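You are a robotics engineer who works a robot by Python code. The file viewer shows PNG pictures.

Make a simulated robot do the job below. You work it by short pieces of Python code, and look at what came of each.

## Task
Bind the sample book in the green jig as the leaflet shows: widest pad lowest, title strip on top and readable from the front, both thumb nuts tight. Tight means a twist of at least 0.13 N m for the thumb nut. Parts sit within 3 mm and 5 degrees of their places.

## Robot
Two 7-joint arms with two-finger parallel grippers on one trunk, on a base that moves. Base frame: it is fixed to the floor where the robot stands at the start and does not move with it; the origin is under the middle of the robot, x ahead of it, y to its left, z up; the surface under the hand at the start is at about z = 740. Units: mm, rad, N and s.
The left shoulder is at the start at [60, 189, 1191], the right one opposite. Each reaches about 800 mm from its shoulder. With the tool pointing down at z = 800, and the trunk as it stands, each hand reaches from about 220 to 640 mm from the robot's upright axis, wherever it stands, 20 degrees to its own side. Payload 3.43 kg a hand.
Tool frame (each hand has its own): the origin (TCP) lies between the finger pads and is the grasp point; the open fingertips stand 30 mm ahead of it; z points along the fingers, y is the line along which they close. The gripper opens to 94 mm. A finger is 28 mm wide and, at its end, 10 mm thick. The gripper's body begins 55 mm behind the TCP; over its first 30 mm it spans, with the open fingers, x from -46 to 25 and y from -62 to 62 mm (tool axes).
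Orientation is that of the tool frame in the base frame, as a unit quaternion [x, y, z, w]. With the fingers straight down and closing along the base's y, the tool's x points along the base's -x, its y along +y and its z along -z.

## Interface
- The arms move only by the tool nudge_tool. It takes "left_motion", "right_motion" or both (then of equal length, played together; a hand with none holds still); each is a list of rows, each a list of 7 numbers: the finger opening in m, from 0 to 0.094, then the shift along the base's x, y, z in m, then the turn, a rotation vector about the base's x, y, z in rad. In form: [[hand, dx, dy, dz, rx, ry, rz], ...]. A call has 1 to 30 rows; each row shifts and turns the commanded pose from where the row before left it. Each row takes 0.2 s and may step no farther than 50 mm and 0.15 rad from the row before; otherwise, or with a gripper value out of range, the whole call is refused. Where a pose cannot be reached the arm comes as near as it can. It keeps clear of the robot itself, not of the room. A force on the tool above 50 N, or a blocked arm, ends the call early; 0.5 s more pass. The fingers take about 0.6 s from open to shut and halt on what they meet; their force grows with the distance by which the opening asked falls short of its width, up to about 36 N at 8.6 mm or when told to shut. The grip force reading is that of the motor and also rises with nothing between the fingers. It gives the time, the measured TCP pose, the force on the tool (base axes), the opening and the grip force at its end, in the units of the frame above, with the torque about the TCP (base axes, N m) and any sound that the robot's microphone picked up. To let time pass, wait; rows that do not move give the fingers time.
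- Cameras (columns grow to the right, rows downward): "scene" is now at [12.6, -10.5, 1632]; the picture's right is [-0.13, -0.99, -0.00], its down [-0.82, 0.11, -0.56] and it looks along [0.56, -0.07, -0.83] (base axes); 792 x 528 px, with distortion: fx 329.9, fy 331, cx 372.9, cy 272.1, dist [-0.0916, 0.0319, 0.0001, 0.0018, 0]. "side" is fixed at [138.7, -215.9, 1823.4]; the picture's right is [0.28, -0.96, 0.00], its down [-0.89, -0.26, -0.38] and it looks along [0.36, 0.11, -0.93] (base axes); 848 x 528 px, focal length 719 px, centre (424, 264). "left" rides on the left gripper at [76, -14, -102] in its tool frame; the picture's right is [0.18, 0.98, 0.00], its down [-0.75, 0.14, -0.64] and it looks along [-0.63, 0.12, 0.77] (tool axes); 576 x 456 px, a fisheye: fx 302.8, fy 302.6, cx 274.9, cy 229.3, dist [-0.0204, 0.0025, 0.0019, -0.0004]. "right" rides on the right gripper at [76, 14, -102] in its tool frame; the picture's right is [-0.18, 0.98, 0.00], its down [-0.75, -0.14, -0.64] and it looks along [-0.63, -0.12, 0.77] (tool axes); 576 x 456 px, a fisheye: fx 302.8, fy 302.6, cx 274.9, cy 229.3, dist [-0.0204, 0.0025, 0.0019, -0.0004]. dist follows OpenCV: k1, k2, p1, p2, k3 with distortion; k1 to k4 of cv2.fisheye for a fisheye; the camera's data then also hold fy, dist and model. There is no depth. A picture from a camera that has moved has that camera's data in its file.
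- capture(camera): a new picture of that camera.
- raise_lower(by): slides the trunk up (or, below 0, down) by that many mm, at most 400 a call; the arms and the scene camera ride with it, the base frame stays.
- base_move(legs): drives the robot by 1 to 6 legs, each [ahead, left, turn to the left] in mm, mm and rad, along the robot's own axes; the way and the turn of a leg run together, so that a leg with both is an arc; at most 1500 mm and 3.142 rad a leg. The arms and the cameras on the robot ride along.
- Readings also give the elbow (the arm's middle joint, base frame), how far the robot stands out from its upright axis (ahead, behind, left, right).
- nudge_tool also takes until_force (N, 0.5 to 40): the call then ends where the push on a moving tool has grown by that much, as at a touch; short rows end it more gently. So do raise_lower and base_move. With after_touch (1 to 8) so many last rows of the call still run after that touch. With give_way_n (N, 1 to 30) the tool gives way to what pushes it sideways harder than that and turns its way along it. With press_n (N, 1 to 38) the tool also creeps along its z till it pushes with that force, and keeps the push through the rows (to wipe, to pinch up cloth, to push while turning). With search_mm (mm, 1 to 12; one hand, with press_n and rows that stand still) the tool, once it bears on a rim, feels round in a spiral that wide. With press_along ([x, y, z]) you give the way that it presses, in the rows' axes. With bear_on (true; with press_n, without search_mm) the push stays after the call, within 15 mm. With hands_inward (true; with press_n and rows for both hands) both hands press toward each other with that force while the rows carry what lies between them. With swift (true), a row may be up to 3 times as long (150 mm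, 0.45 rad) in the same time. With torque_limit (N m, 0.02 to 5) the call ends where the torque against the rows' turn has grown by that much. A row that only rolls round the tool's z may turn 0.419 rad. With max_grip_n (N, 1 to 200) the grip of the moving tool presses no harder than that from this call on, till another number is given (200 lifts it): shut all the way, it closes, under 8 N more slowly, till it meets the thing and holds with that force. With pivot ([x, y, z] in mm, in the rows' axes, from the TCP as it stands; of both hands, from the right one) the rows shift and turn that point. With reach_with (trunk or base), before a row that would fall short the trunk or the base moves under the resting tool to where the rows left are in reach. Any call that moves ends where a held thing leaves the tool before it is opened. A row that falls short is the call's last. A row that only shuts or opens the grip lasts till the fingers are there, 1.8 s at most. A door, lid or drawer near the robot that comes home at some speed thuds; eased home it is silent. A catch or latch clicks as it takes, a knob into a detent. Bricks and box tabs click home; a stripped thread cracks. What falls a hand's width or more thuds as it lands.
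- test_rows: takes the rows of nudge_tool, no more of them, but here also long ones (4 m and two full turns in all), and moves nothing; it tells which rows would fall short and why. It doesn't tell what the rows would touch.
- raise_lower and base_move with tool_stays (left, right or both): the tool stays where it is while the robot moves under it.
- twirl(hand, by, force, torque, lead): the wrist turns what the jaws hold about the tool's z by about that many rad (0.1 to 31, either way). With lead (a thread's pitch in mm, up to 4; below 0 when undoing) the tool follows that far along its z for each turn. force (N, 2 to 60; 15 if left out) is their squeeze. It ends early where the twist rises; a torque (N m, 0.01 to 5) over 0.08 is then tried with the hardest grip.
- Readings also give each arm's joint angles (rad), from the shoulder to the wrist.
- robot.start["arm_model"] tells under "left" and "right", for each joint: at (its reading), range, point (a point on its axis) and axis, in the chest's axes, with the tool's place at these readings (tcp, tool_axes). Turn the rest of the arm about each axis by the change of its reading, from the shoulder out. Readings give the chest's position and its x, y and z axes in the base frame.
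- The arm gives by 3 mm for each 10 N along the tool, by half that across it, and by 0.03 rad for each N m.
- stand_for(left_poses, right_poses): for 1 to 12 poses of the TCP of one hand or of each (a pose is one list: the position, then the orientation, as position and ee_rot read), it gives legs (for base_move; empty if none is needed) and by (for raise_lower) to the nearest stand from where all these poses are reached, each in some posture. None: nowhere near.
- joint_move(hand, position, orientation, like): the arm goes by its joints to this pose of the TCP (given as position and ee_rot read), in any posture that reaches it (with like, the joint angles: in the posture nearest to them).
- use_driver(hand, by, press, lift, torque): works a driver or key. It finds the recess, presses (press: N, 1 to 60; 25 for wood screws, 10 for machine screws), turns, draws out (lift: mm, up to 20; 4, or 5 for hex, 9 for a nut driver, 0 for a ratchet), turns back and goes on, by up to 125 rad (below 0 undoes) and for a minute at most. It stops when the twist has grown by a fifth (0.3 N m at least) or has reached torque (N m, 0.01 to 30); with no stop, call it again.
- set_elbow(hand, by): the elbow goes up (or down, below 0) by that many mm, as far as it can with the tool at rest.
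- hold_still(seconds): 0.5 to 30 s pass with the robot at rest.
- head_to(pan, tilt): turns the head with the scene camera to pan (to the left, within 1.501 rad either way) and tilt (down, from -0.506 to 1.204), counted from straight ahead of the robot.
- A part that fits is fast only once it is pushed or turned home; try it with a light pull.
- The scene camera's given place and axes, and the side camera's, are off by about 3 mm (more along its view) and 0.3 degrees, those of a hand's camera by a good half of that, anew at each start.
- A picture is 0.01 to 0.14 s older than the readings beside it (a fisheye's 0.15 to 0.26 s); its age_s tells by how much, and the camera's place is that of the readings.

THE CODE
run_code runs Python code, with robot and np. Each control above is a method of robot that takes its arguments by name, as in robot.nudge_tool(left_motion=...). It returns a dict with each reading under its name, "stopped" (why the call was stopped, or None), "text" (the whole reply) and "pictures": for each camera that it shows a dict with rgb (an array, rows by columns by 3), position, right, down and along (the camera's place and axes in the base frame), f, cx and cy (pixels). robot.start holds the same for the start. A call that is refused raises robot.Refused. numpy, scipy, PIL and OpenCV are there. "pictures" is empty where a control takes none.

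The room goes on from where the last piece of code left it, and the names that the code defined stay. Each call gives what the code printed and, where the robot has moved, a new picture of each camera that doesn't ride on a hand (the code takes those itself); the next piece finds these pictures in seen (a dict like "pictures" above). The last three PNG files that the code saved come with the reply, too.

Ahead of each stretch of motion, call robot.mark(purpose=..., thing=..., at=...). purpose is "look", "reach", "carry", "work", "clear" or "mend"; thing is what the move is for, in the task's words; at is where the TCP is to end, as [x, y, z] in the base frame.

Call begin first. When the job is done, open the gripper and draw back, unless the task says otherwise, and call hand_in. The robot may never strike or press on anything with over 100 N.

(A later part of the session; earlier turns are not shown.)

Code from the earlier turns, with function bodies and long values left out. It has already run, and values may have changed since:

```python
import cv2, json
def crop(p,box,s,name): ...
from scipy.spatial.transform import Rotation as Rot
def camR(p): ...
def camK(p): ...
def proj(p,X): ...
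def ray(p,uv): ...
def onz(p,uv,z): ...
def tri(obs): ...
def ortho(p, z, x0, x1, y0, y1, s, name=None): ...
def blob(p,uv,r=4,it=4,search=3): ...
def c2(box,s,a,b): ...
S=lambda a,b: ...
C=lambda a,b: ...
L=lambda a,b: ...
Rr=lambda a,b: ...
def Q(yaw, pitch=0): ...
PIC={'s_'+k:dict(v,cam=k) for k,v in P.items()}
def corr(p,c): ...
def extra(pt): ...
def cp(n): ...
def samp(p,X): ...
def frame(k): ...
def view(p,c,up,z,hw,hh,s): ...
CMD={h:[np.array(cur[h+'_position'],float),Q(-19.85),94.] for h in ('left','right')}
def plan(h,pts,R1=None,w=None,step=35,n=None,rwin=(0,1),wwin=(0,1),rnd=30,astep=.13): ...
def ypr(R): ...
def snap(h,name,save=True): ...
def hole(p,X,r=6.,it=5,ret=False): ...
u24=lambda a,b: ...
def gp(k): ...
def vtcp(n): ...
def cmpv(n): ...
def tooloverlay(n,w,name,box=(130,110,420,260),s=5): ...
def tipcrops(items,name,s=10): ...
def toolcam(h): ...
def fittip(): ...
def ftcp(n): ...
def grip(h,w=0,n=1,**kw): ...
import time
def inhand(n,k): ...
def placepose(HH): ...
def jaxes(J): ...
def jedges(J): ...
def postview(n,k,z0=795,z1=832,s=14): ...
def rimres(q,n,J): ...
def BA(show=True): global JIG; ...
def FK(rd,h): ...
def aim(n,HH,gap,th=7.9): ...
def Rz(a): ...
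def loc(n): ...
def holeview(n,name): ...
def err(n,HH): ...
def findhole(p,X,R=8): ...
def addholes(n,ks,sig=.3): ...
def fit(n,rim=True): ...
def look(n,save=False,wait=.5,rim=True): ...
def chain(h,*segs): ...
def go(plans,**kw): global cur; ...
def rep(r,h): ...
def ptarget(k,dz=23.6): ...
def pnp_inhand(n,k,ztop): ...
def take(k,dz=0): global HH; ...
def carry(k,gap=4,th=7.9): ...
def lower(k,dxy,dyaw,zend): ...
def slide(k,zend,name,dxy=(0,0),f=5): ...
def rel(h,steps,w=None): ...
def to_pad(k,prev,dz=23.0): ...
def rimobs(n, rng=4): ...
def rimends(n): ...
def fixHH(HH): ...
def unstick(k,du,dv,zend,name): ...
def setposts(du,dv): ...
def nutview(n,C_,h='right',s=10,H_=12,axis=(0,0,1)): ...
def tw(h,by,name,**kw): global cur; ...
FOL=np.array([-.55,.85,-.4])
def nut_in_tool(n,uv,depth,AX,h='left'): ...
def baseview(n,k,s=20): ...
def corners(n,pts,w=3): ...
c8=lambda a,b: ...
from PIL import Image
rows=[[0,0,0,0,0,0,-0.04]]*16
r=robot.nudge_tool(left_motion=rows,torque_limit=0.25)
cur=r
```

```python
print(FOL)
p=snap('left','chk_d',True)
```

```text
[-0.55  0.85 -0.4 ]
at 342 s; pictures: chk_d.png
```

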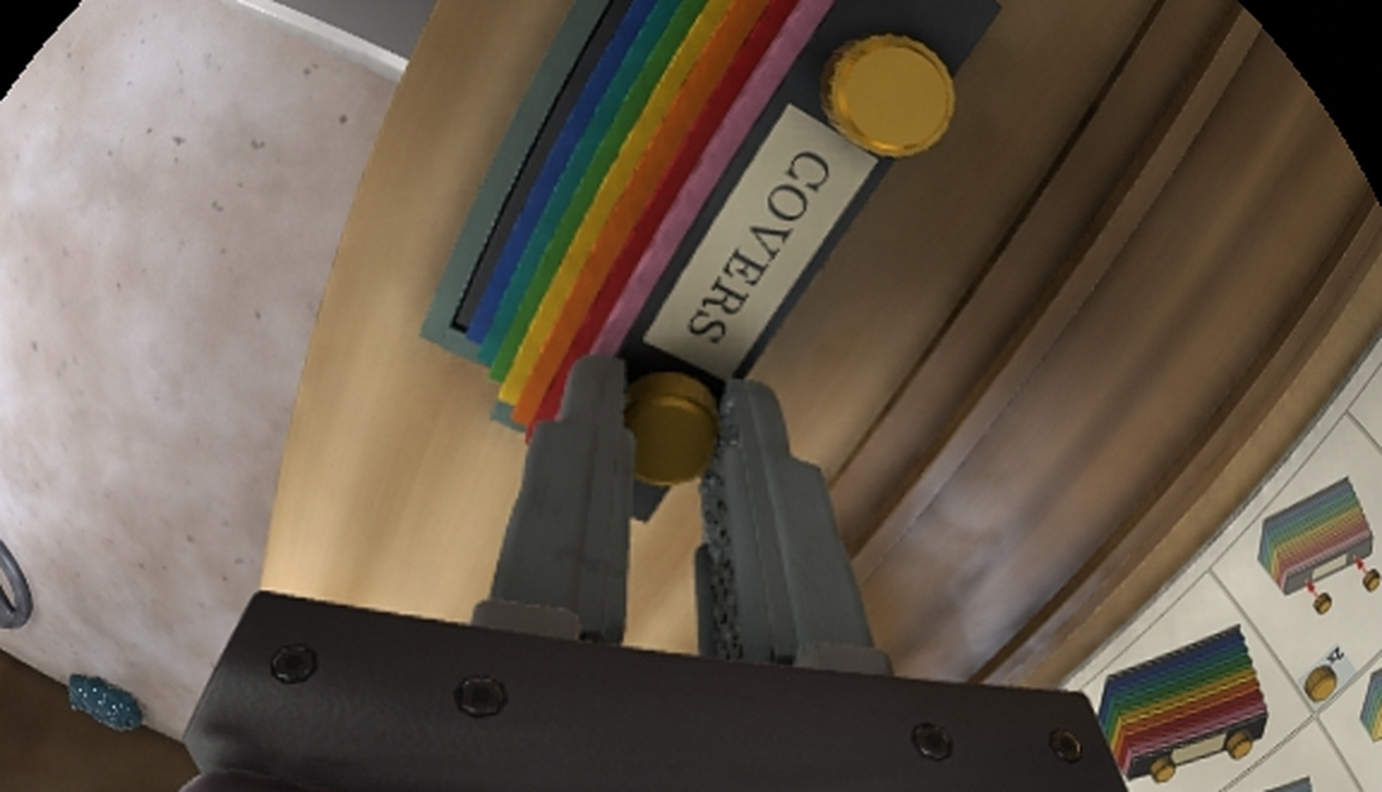

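```python
CMD['left']=[np.array(cur['left_position'],float),Rot.from_quat(cur['left_ee_rot']),38]
tgt=np.array([412.6,-69.4,845.0]); p0=CMD['left'][0]
robot.mark(purpose='reach',thing='left thumb nut',at=tgt.tolist())
pl=plan('left',[p0+[0,0,28],tgt+[0,0,27],tgt],R1=Q(-12,0),w=38,step=16,rwin=(.1,.88),rnd=12,astep=.14)
pl=([[.038,0,0,0,0,0,0]]+pl[0],pl[1]); print(len(pl[0]))
t=robot.test_rows(left_motion=pl[0]); print(t['text'])
r=go({'left':pl}); time.sleep(.3); snap('left','n2_c',False)
Image.fromarray(nutview('n2_c',FOL+[0,0,21.6],'left')).save('nv.png')
```

```text
14
every row is in reach
left t 345.7 stop None pos [411.5 -70.  845.3] cmd [412.6 -69.4 845. ] ypr [-11.71  -0.13  -0.1 ] F [-0.3, 0.1, -0.4] T [0.02, 0.03, -0.02] w 38.6 g 0.0 chest 1101.2
n2_c (236, 141)
at 346 s; pictures: scene, side, nv.png
```

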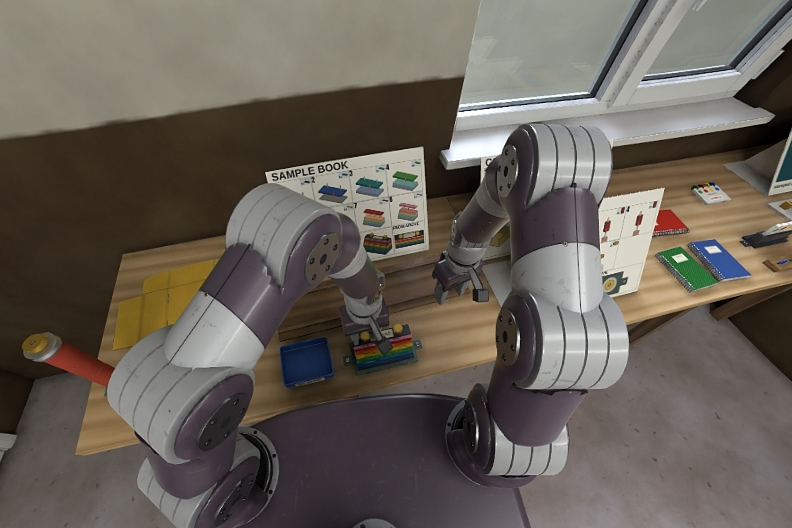

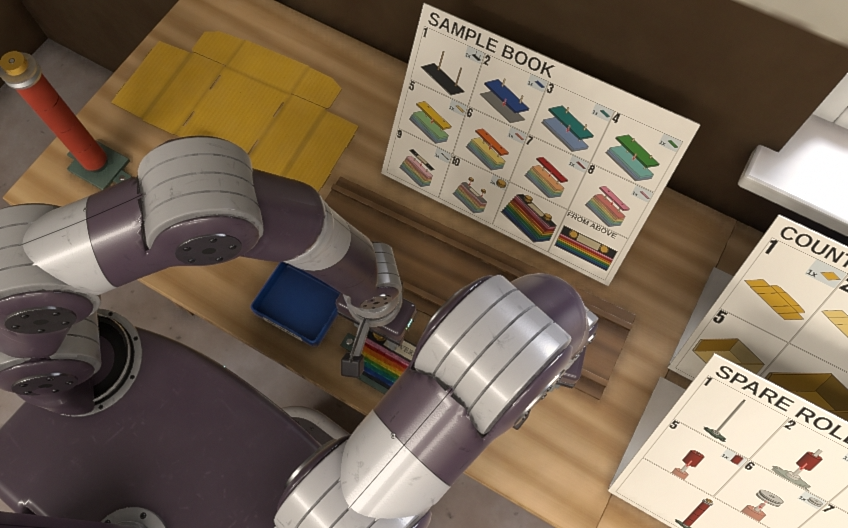

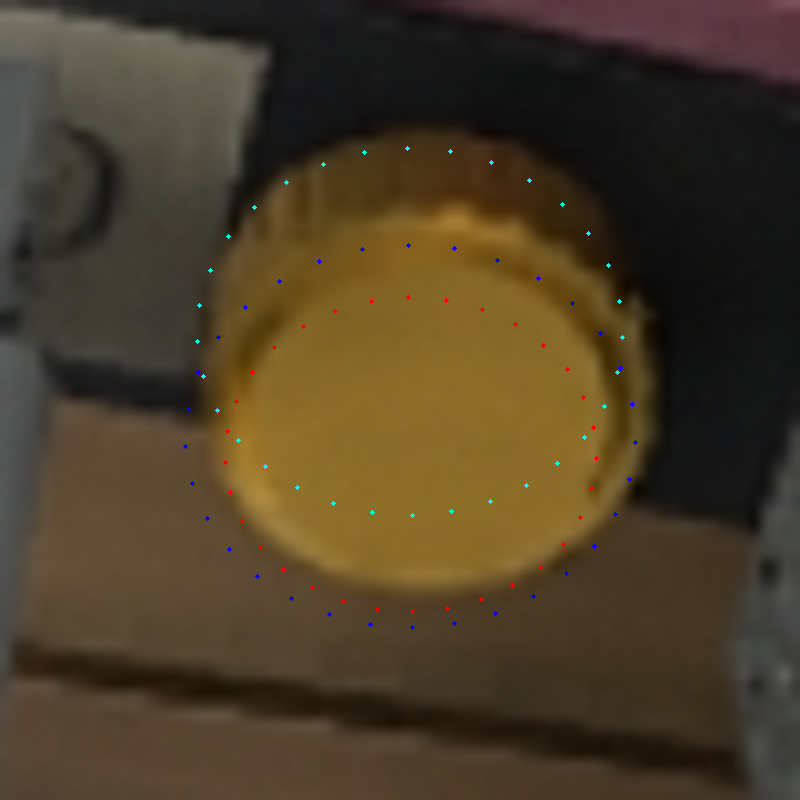

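```python
robot.mark(purpose='work',thing='left thumb nut',at=[411.7,-68.5,844.5])
r=robot.nudge_tool(left_motion=[[0.03,-.0009,.0009,-.0005,0,0,0],[0,0,0,0,0,0,0],[0,0,0,0,0,0,0]]); rep(r,'left')
r=robot.nudge_tool(left_motion=[[0,0,0,0,0,0,-0.05]]*30,torque_limit=0.22); cur=r; rep(r,'left')
p=snap('left','chk_e',True)
```

```text
left t 346.6 stop None pos [411.6 -69.5 845.5] cmd [412.6 -69.4 845. ] ypr [-11.71   0.     0.  ] F [0.0, -0.6, 2.9] T [-0.03, 0.01, -0.08] w 19.4 g 35.7 chest 1101.2
left t 347.8 stop stopped in row 4 (left hand): the torque grew by the amount asked; the commanded pose is now the measured one pos [408.9 -69.5 845.8] cmd [412.6 -69.4 845. ] ypr [-17.83   0.05   0.34] F [1.6, 0.7, -0.9] T [0.01, -0.02, -0.06] w 19.5 g 35.3 chest 1100.8
at 348 s; pictures: scene, side, chk_e.png
```

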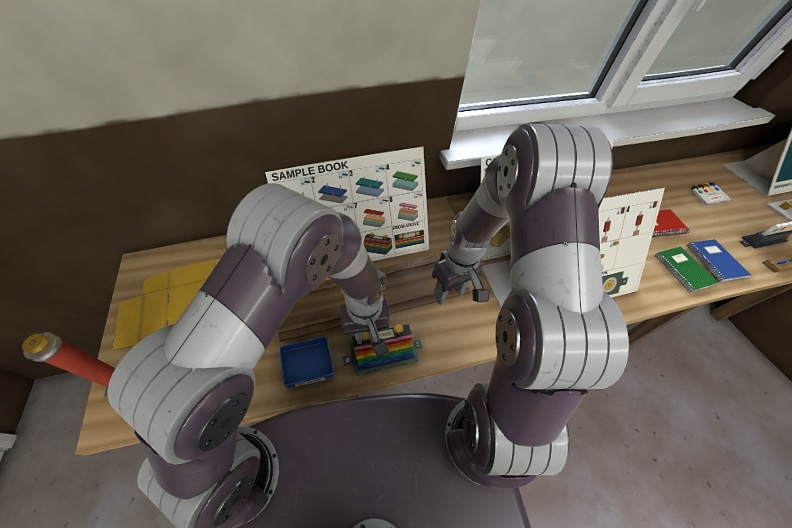

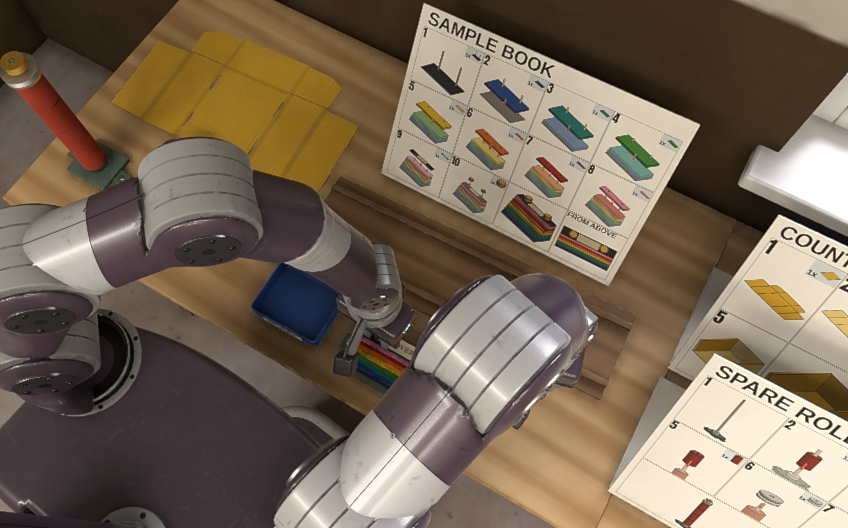

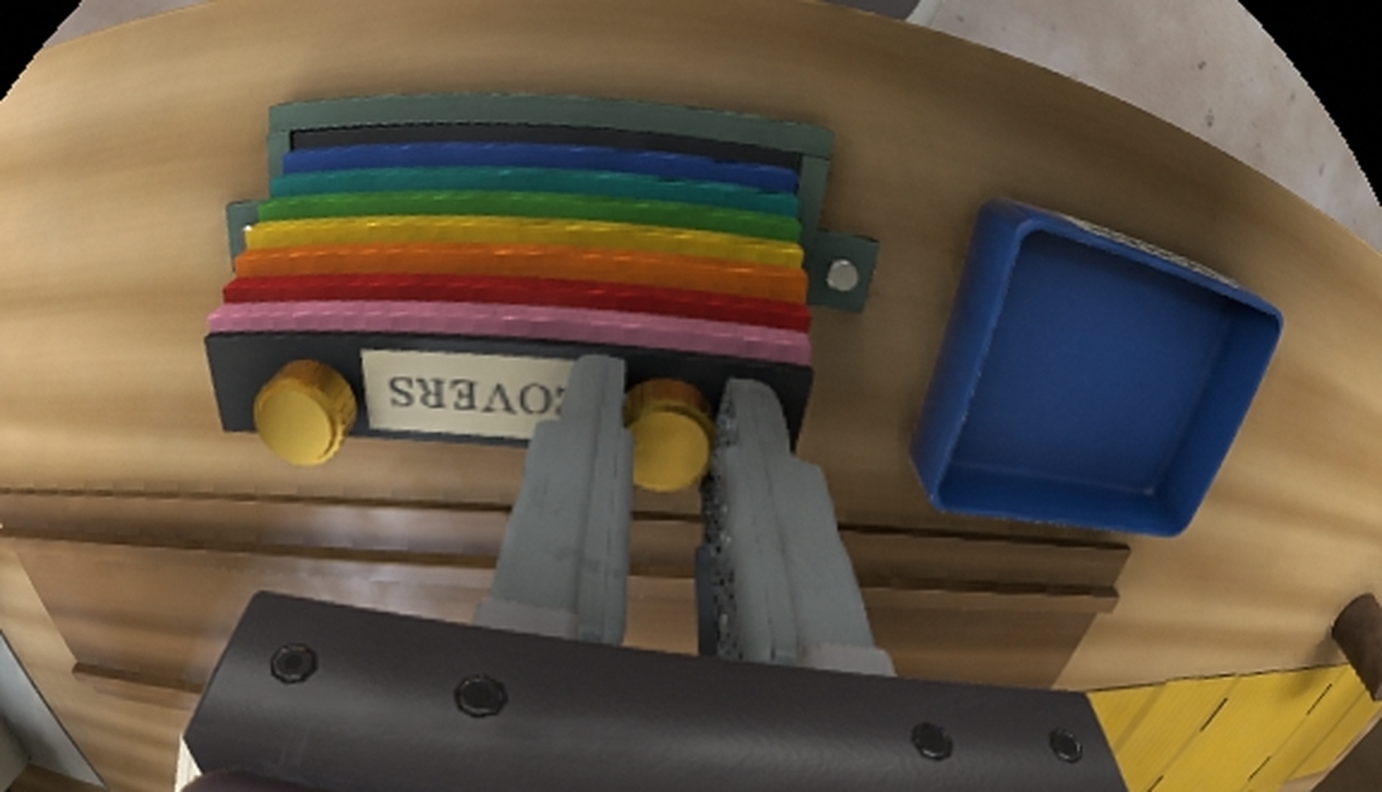

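```python
robot.mark(purpose='work',thing='left thumb nut',at=[410,-69.5,845.8])
rows=[[0,0.0003,0,0,0,0,-0.04]]*4+[[0,0,0,0,0,0,-0.04]]*20
r=robot.nudge_tool(left_motion=rows,torque_limit=0.25); cur=r; rep(r,'left')
p=snap('left','chk_f',True)
```

```text
left t 350.4 stop stopped in row 7 (left hand): the torque grew by the amount asked; the commanded pose is now the measured one pos [411.5 -69.9 845.4] cmd [412.6 -69.4 845. ] ypr [-30.13   0.09   0.33] F [-1.5, -1.0, -0.5] T [-0.02, -0.07, -0.09] w 19.5 g 36.1 chest 1100.8
at 350 s; pictures: scene, side, chk_f.png
```

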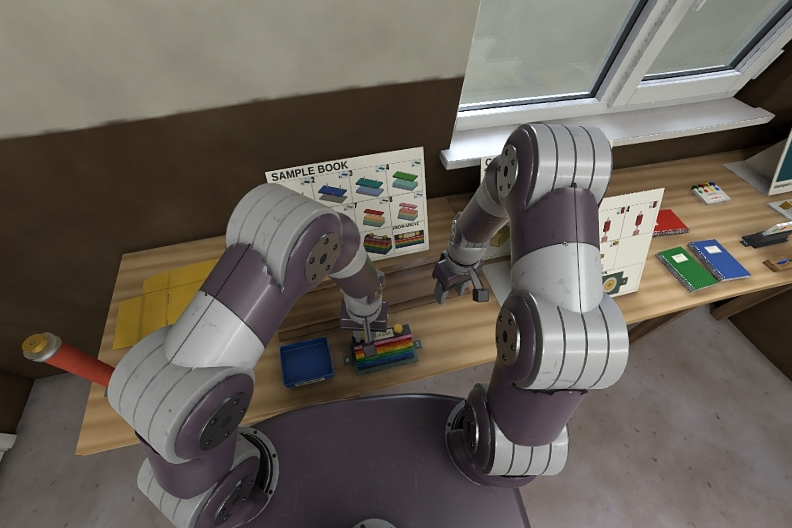

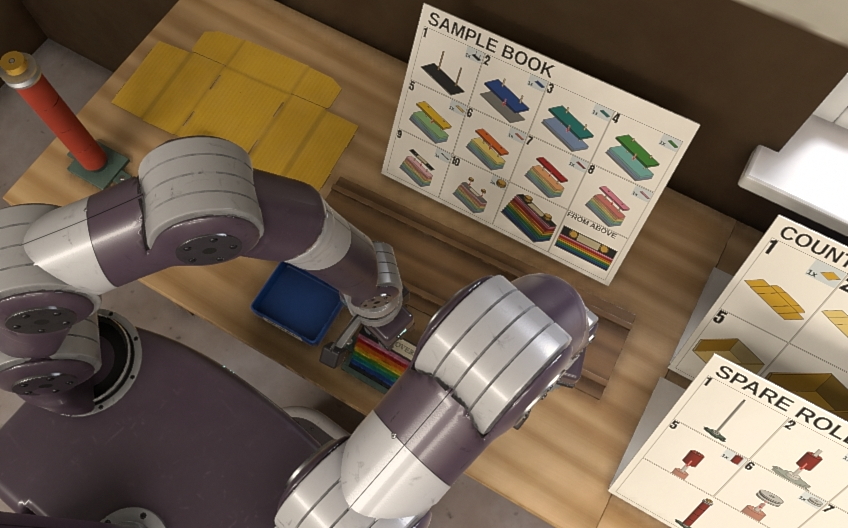

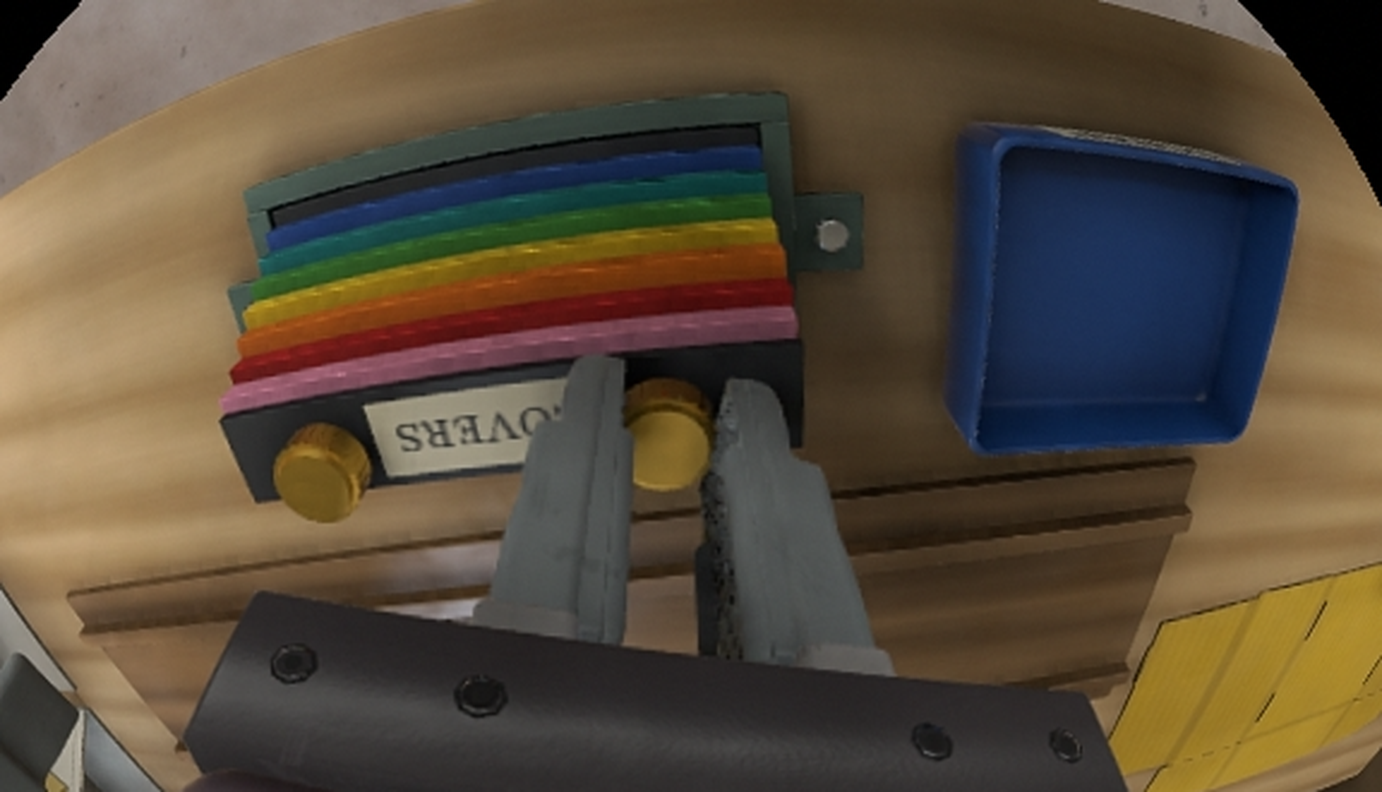

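```python
ims=[]
for k in ['chk_a','chk_b','chk_c','chk_d','chk_e','chk_f']:
    a=PIC[k]['rgb'][148:208,250:310].astype(float)
    g=a[...,0]; g=(g-np.percentile(g,2))/(np.percentile(g,98)-np.percentile(g,2)); g=np.clip(g,0,1)**.8
    ims.append(cv2.resize((g*255).astype(np.uint8),None,fx=8,fy=8,interpolation=cv2.INTER_CUBIC))
Image.fromarray(np.vstack([np.hstack(ims[:3]),np.hstack(ims[3:])])).save('cmp.png')
```

```text
at 350 s; pictures: cmp.png
```

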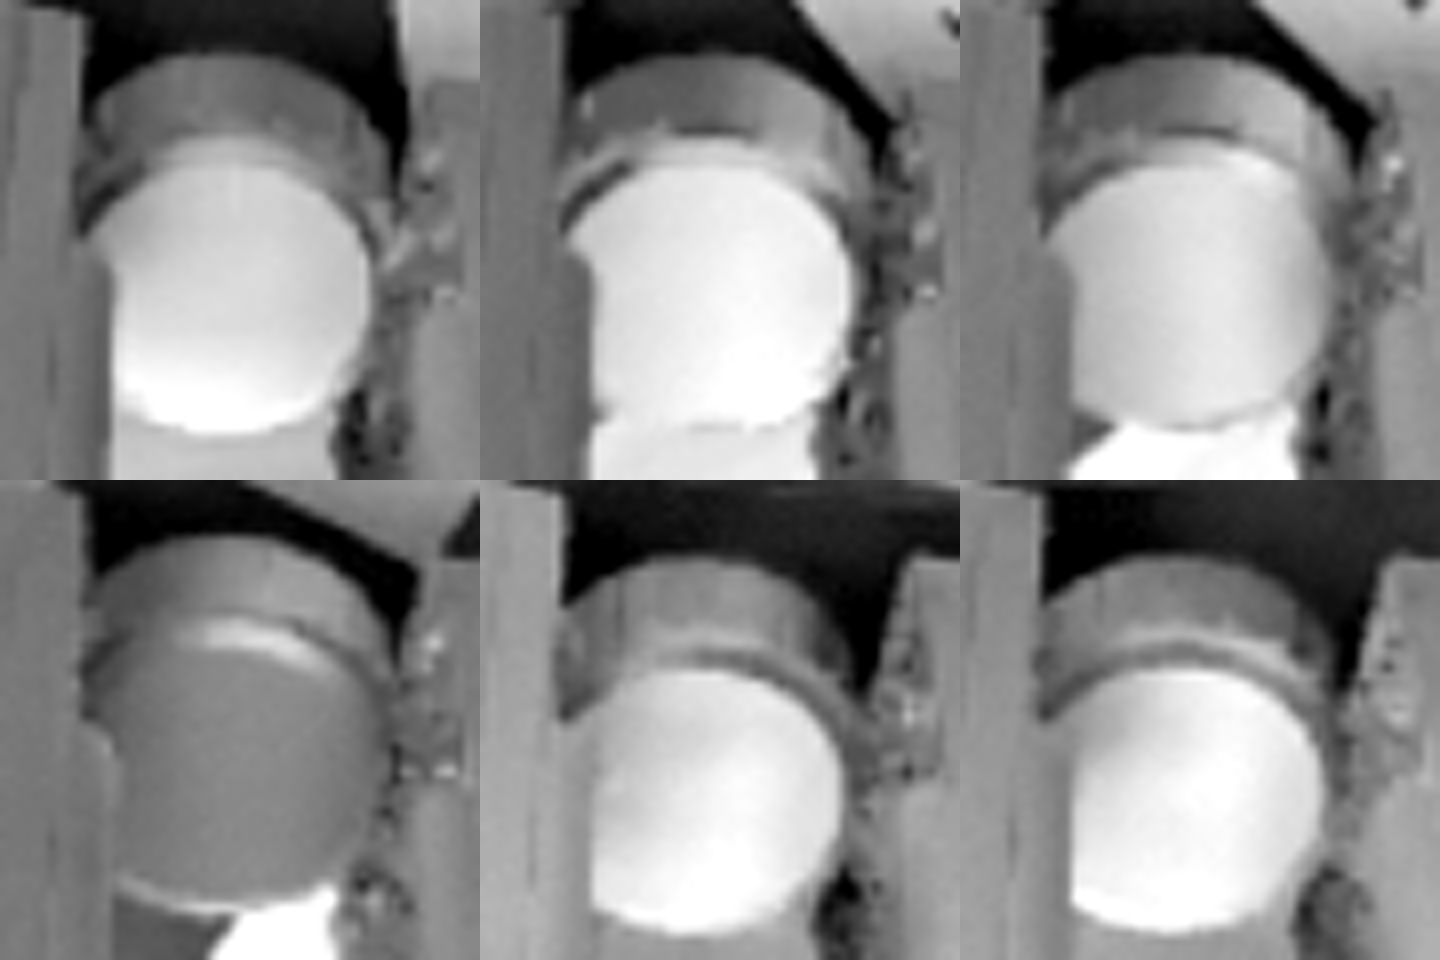

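```python
robot.mark(purpose='work',thing='left thumb nut',at=[411.5,-69.9,845.4])
st=[.03,.05,.05,.05,.05,.04,.03,.025,.02,.015,.01,.008,.006,.004]
rows=[[0,0,0,0,0,0,-s] for s in st]
r=robot.nudge_tool(left_motion=rows,torque_limit=0.38); cur=r; rep(r,'left'); print('asked deg',np.degrees(sum(st)))
for i in range(4):
    r=robot.hold_still(seconds=0.5); print(r['time'],r['left_torque'],r['left_mean force'],ypr(Rot.from_quat(r['left_ee_rot'])).round(2))
```

```text
left t 354.0 stop None pos [411.5 -69.7 845.4] cmd [412.6 -69.4 845. ] ypr [-51.44   0.     0.  ] F [0.9, 1.4, 0.3] T [0.04, -0.04, 0.24] w 19.5 g 36.2 chest 1100.8
asked deg 22.230762451075943
354.5 [-0.03, -0.06, 0.23] [0.35, 1.71, -0.23] [-51.7    0.05   0.1 ]
355.0 [-0.03, -0.03, 0.15] [0.09, 1.84, 0.0] [-51.85  -0.1    0.05]
355.5 [-0.01, -0.05, 0.15] [0.05, 1.27, 0.07] [-51.8   -0.1    0.05]
356.1 [-0.04, -0.06, 0.11] [0.34, 1.32, -0.46] [-51.8   -0.1    0.05]
at 356 s; pictures: scene, side
```

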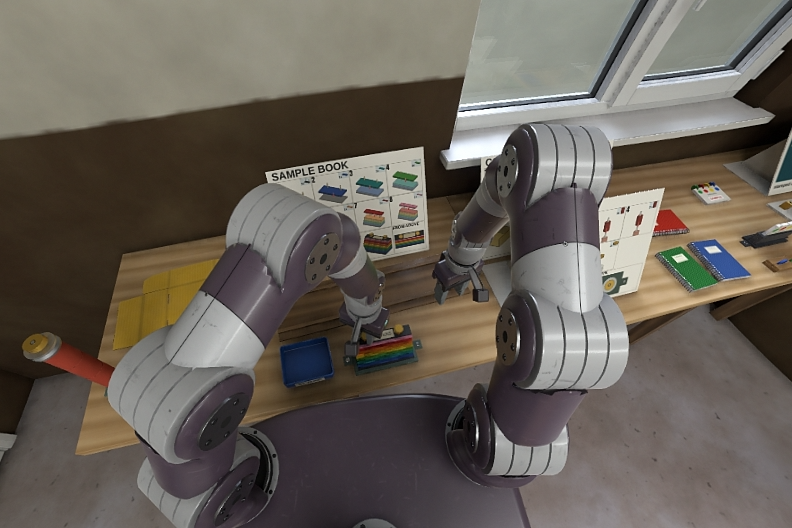

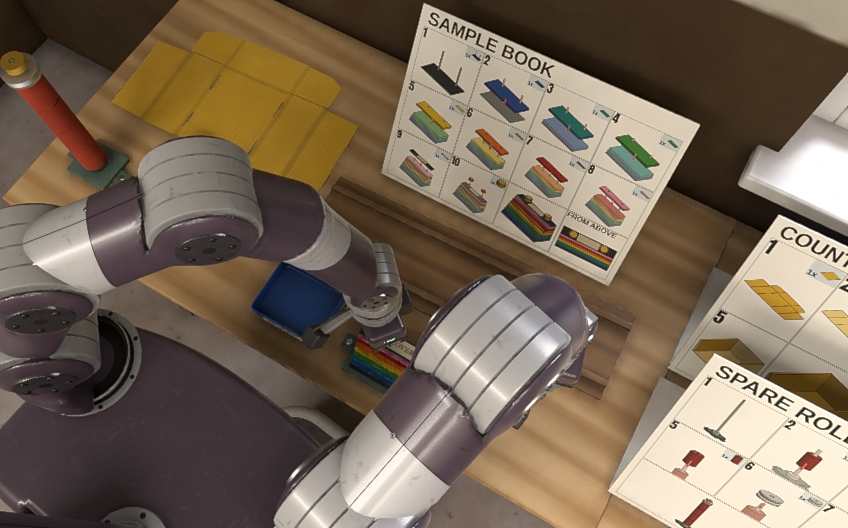

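```python
CMD['left']=[np.array([411.5,-69.9,845.4]),Rot.from_rotvec([0,0,-sum(st)])*Q(-30.13,0),38]
tgt=np.array([394.3,-147.3,844.8]); p0=CMD['left'][0]
robot.mark(purpose='reach',thing='right thumb nut',at=tgt.tolist())
pl=plan('left',[p0+[0,0,27],tgt+[0,0,27],tgt],R1=Q(-25,0),w=38,step=16,rwin=(.1,.88),rnd=12,astep=.14)
pl=([[.038,0,0,0,0,0,0]]+pl[0],pl[1]); print(len(pl[0]))
r=go({'left':pl}); time.sleep(.3); snap('left','n1_d',False)
Image.fromarray(nutview('n1_d',FOL+[0,0,r['left_position'][2]-822.7],'left')).save('nv.png')
```

```text
10
left t 358.7 stop None pos [ 396.  -147.8  845.4] cmd [ 394.3 -147.3  844.8] ypr [-24.96   0.07   0.34] F [0.0, -0.5, -0.1] T [-0.01, 0.01, 0.02] w 37.5 g 0.1 chest 1100.9
n1_d (236, 140)
at 359 s; pictures: scene, side, nv.png
```

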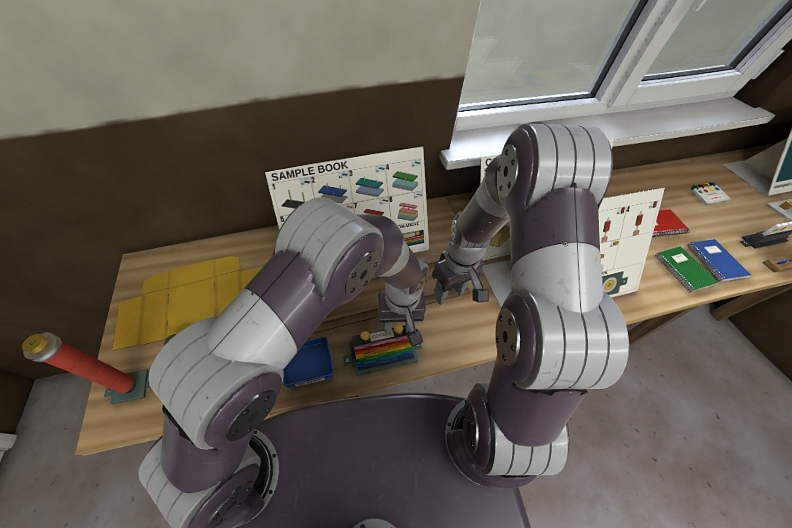

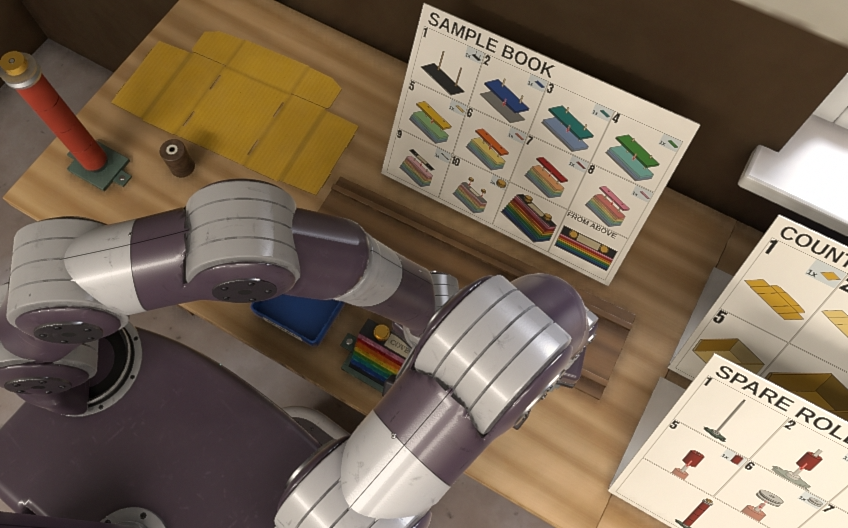

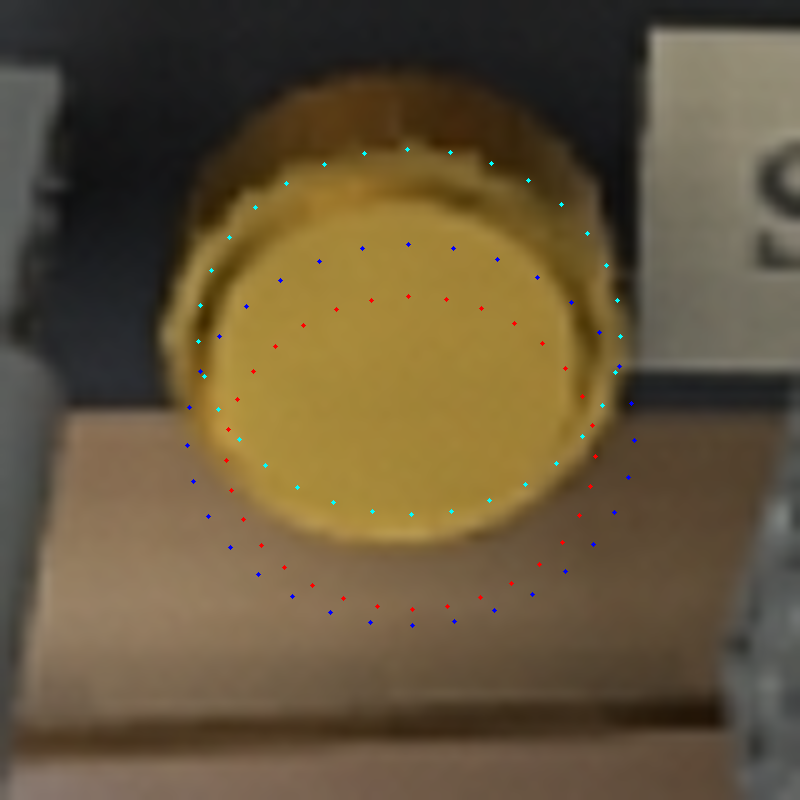

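```python
p=snap('left','n1_e',False); print(PIC['n1_e']['position'],PIC['n1_d']['position'])
Image.fromarray(nutview('n1_e',FOL+[0,0,22.5],'left')).save('nv.png')
C=nut_in_tool('n1_d',(236+39.5-.45,140+37.0-.45),22.3,np.array([0,0,1.])); print(C, C-FOL)
Rm=Rot.from_quat(cur['left_ee_rot']); print('nut',np.array(cur['left_position'])+Rm.apply(C),'shift',Rm.apply((C-FOL)*[1,1,0]))
```

```text
[ 320.4 -129.2  948.4] [ 320.4 -129.2  948.4]
n1_e (236, 140)
[ 4.168 -0.779 22.3  ] [ 4.718 -1.629 22.7  ]
nut [ 391.922 -146.617  823.101] shift [-4.964  0.514 -0.003]
at 359 s; pictures: nv.png
```

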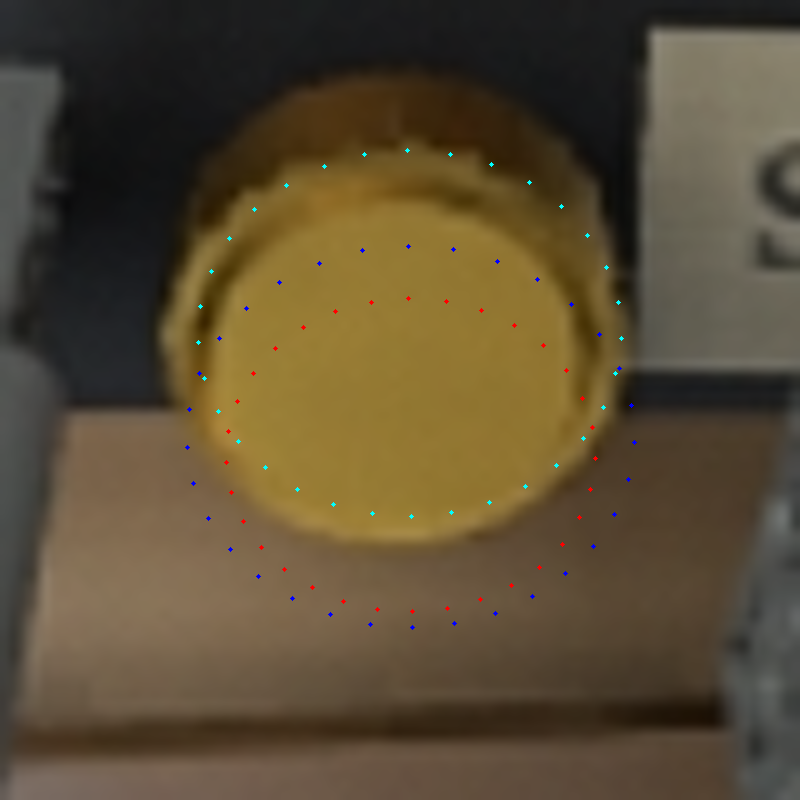

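```python
robot.mark(purpose='work',thing='right thumb nut',at=[390.8,-147.1,844.6])
r=robot.nudge_tool(left_motion=[[0.034,-.0035,.0002,-.0002,0,0,0],[0.028,0,0,0,0,0,0],[0,0,0,0,0,0,0],[0,0,0,0,0,0,0]]); rep(r,'left')
st=[.03,.05,.05,.05,.05,.04,.03,.025,.02,.015,.01,.008,.006,.004]
rows=[[0,0,0,0,0,0,-s] for s in st]
r=robot.nudge_tool(left_motion=rows,torque_limit=0.38); cur=r; rep(r,'left')
r=robot.hold_still(seconds=0.5); cur=r; print(r['time'],r['left_torque'],r['left_mean force'],r['left_position'],ypr(Rot.from_quat(r['left_ee_rot'])).round(2))
p=snap('left','chk_g',True)
```

```text
left t 360.4 stop None pos [ 392.1 -147.2  845.3] cmd [ 394.3 -147.3  844.8] ypr [-25.18  -0.11   0.02] F [1.0, -1.3, 1.8] T [-0.02, -0.06, -0.06] w 20.3 g 35.6 chest 1100.9
left t 364.9 stop None pos [ 391.2 -145.9  845.7] cmd [ 394.3 -147.3  844.8] ypr [-46.67   0.24   0.27] F [-1.6, 2.8, 3.8] T [-0.05, 0.04, 0.18] w 19.3 g 36.3 chest 1100.9
365.4 [-0.05, 0.07, 0.12] [-1.06, 2.21, 3.74] [391.2, -145.9, 845.7] [-46.67   0.35   0.22]
at 365 s; pictures: scene, side, chk_g.png
```

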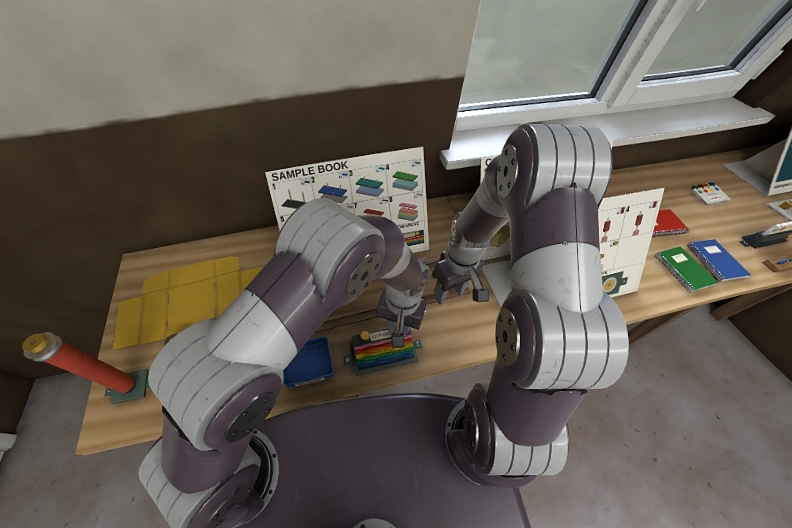

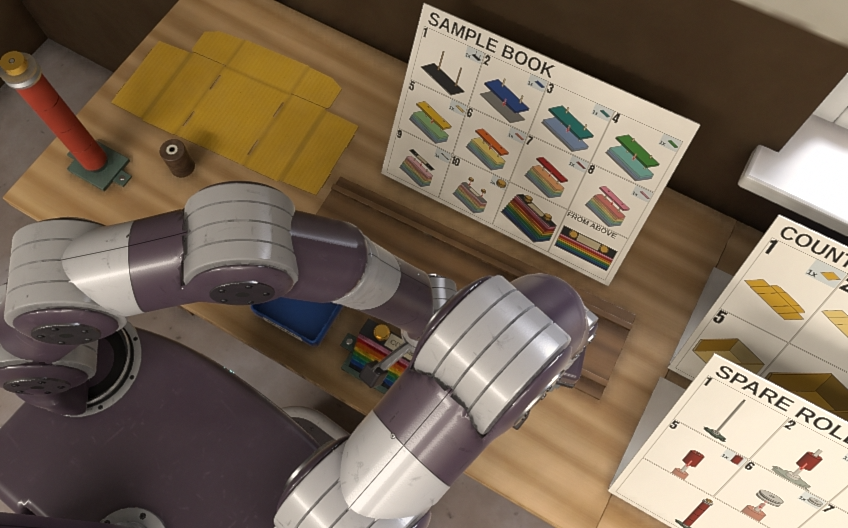

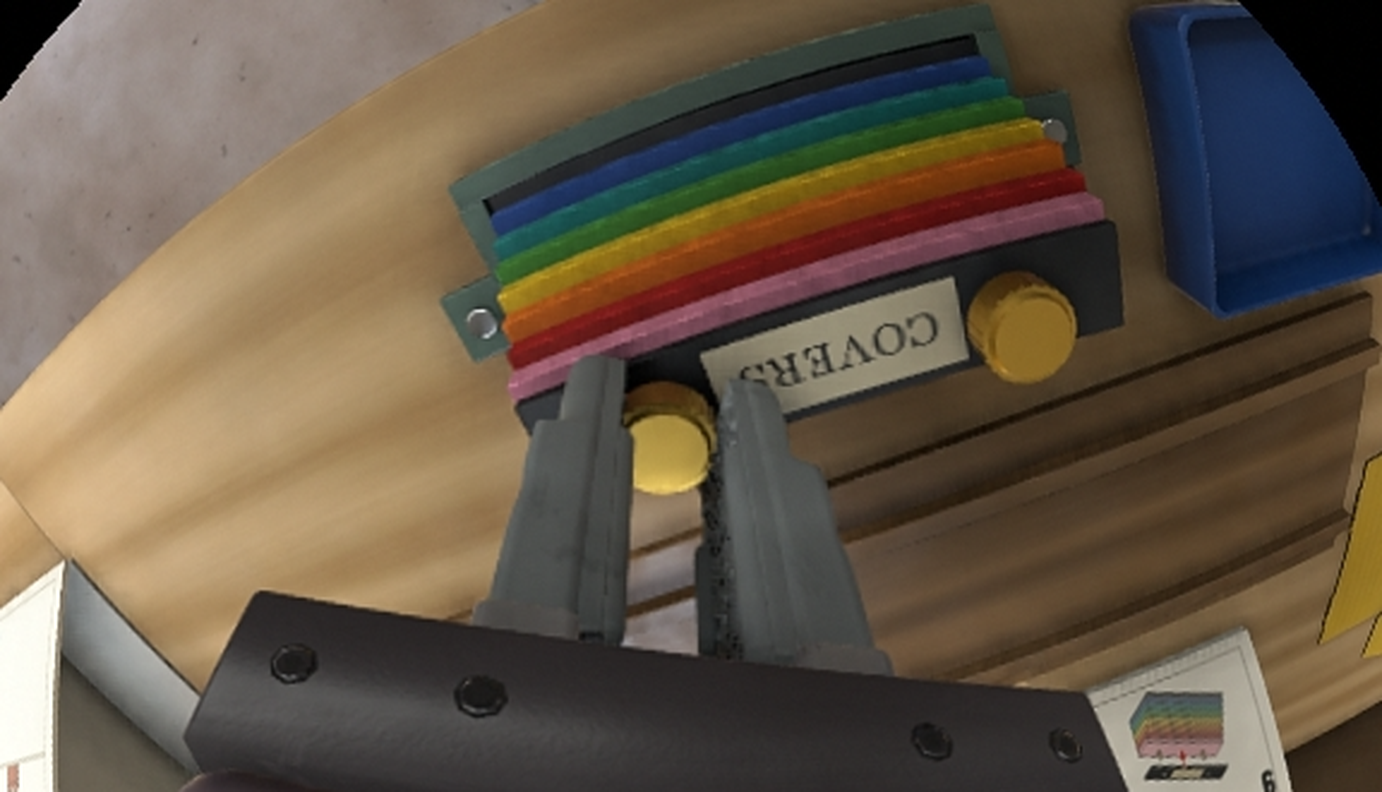

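```python
robot.mark(purpose='clear',thing='right thumb nut',at=[391,-147,845])
r=robot.nudge_tool(left_motion=[[0.045,0,0,0,0,0,0]]); rep(r,'left')
time.sleep(.5)
def avg(n=8):
    L=[robot.capture(camera='left')['pictures']['left'] for _ in range(n)]
    return np.mean([l['rgb'].astype(float) for l in L],axis=0),L[-1]
A,pa=avg()
r=robot.hold_still(seconds=6); cur=r; rep(r,'left')
B,pb=avg()
def cr(a,b):
    x=np.clip(a[b[1]:b[1]+64,b[0]:b[0]+64]*1.3,0,255).astype(np.uint8); return cv2.resize(x,None,fx=9,fy=9,interpolation=cv2.INTER_CUBIC)
Image.fromarray(np.vstack([np.hstack([cr(A,b),cr(B,b)]) for b in ((246,150),(394,104))])).save('cmp.png')
```

```text
left t 366.4 stop None pos [ 390.7 -146.4  845.9] cmd [ 394.3 -147.3  844.8] ypr [-46.77   0.2    0.16] F [0.1, 0.4, 0.2] T [-0.01, -0.02, -0.01] w 45.4 g 0.1 chest 1100.8
left t 372.4 stop None pos [ 390.7 -146.4  845.9] cmd [ 394.3 -147.3  844.8] ypr [-46.77   0.2    0.16] F [0.0, -0.3, 0.5] T [0.04, -0.03, 0.01] w 45.4 g 0.0 chest 1100.9
at 372 s; pictures: scene, side, cmp.png
```

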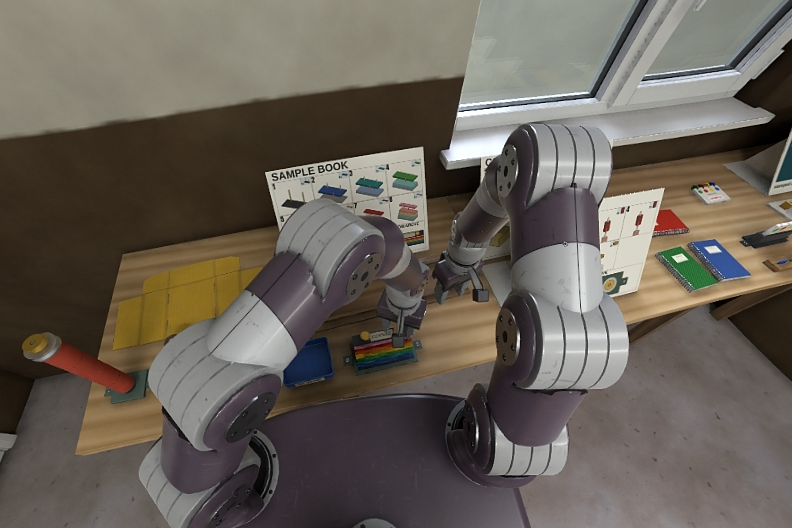

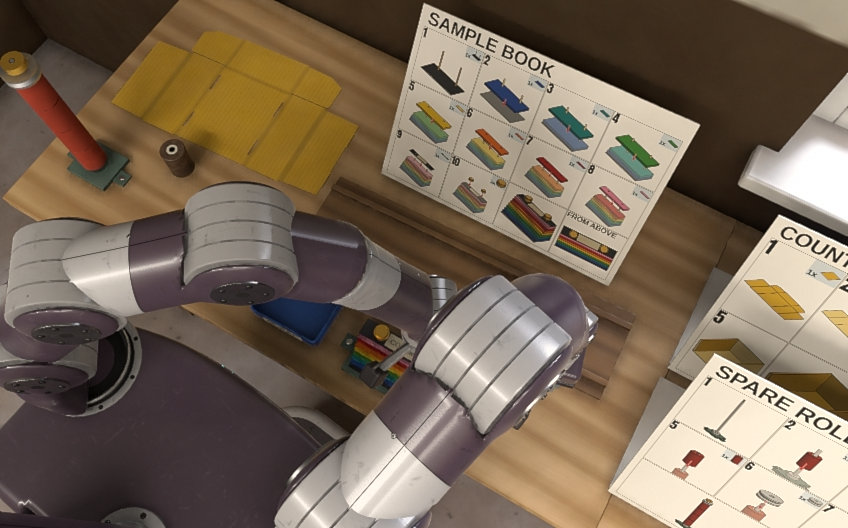

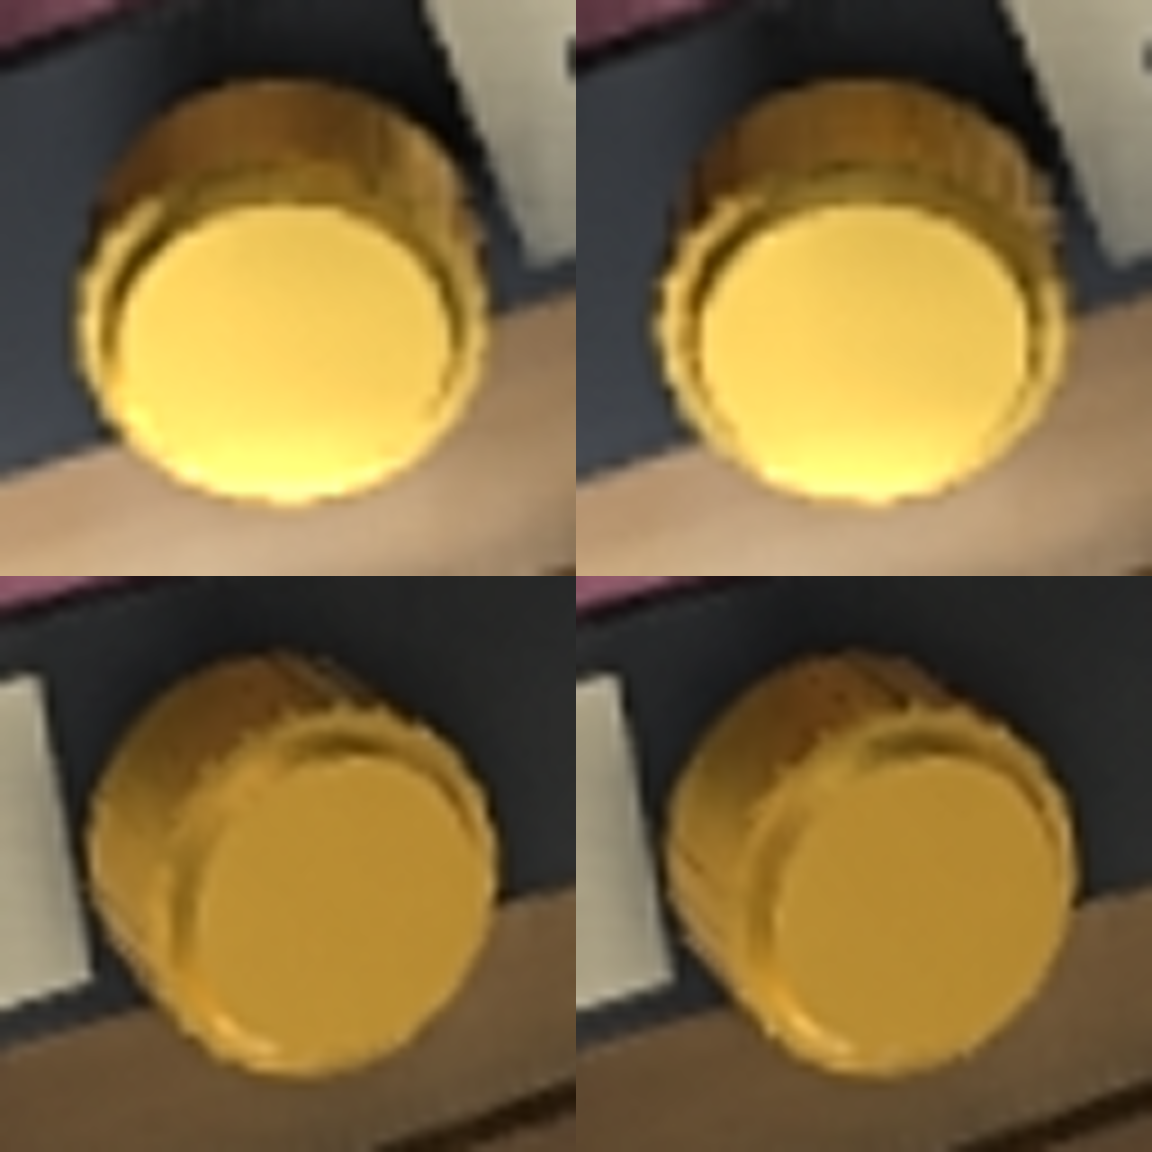

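```python
PIC['fin_a']=pb
CMD['left']=[np.array([390.8,-147.1,844.6]),Q(-47.2,0),45]
robot.mark(purpose='clear',thing='sample book',at=[440,-10,950])
pl=plan('left',[[390.8,-147.1,905],[440,-10,950]],R1=Q(-20,0),w=45,step=32,rwin=(.2,1),rnd=30)
n=len(pl[0]); pr=plan('right',[[395,-300,950]],n=n)
print(n,robot.test_rows(left_motion=pl[0],right_motion=pr[0])['text'])
r=go({'left':pl,'right':pr}); time.sleep(.5)
snap('left','fin_l',True); snap('right','fin_r',False); snap('scene','fin_s',False)
Image.fromarray(PIC['fin_s']['rgb']).crop((330,305,440,390)).resize((1100,850),Image.LANCZOS).save('fin_s.png')
Image.fromarray(PIC['fin_r']['rgb']).resize((1152,912),Image.LANCZOS).save('fin_r.png')
```

```text
8 every row is in reach
left t 375.0 stop None pos [439.4 -10.2 950.3] cmd [440. -10. 950.] ypr [-20.04   0.27   0.19] F [-0.2, 0.0, 0.0] T [-0.01, 0.0, 0.01] w 45.4 g 0.1 chest 1100.9
right t 375.0 stop None pos [ 395.  -301.7  949.5] cmd [ 395. -300.  950.] ypr [-0.   -0.23  0.11] F [0.2, -0.1, 0.6] T [0.0, 0.03, -0.01] w 45.4 g 0.1 chest 1100.9
at 375 s; pictures: scene, side, fin_l.png, fin_s.png, fin_r.png
```

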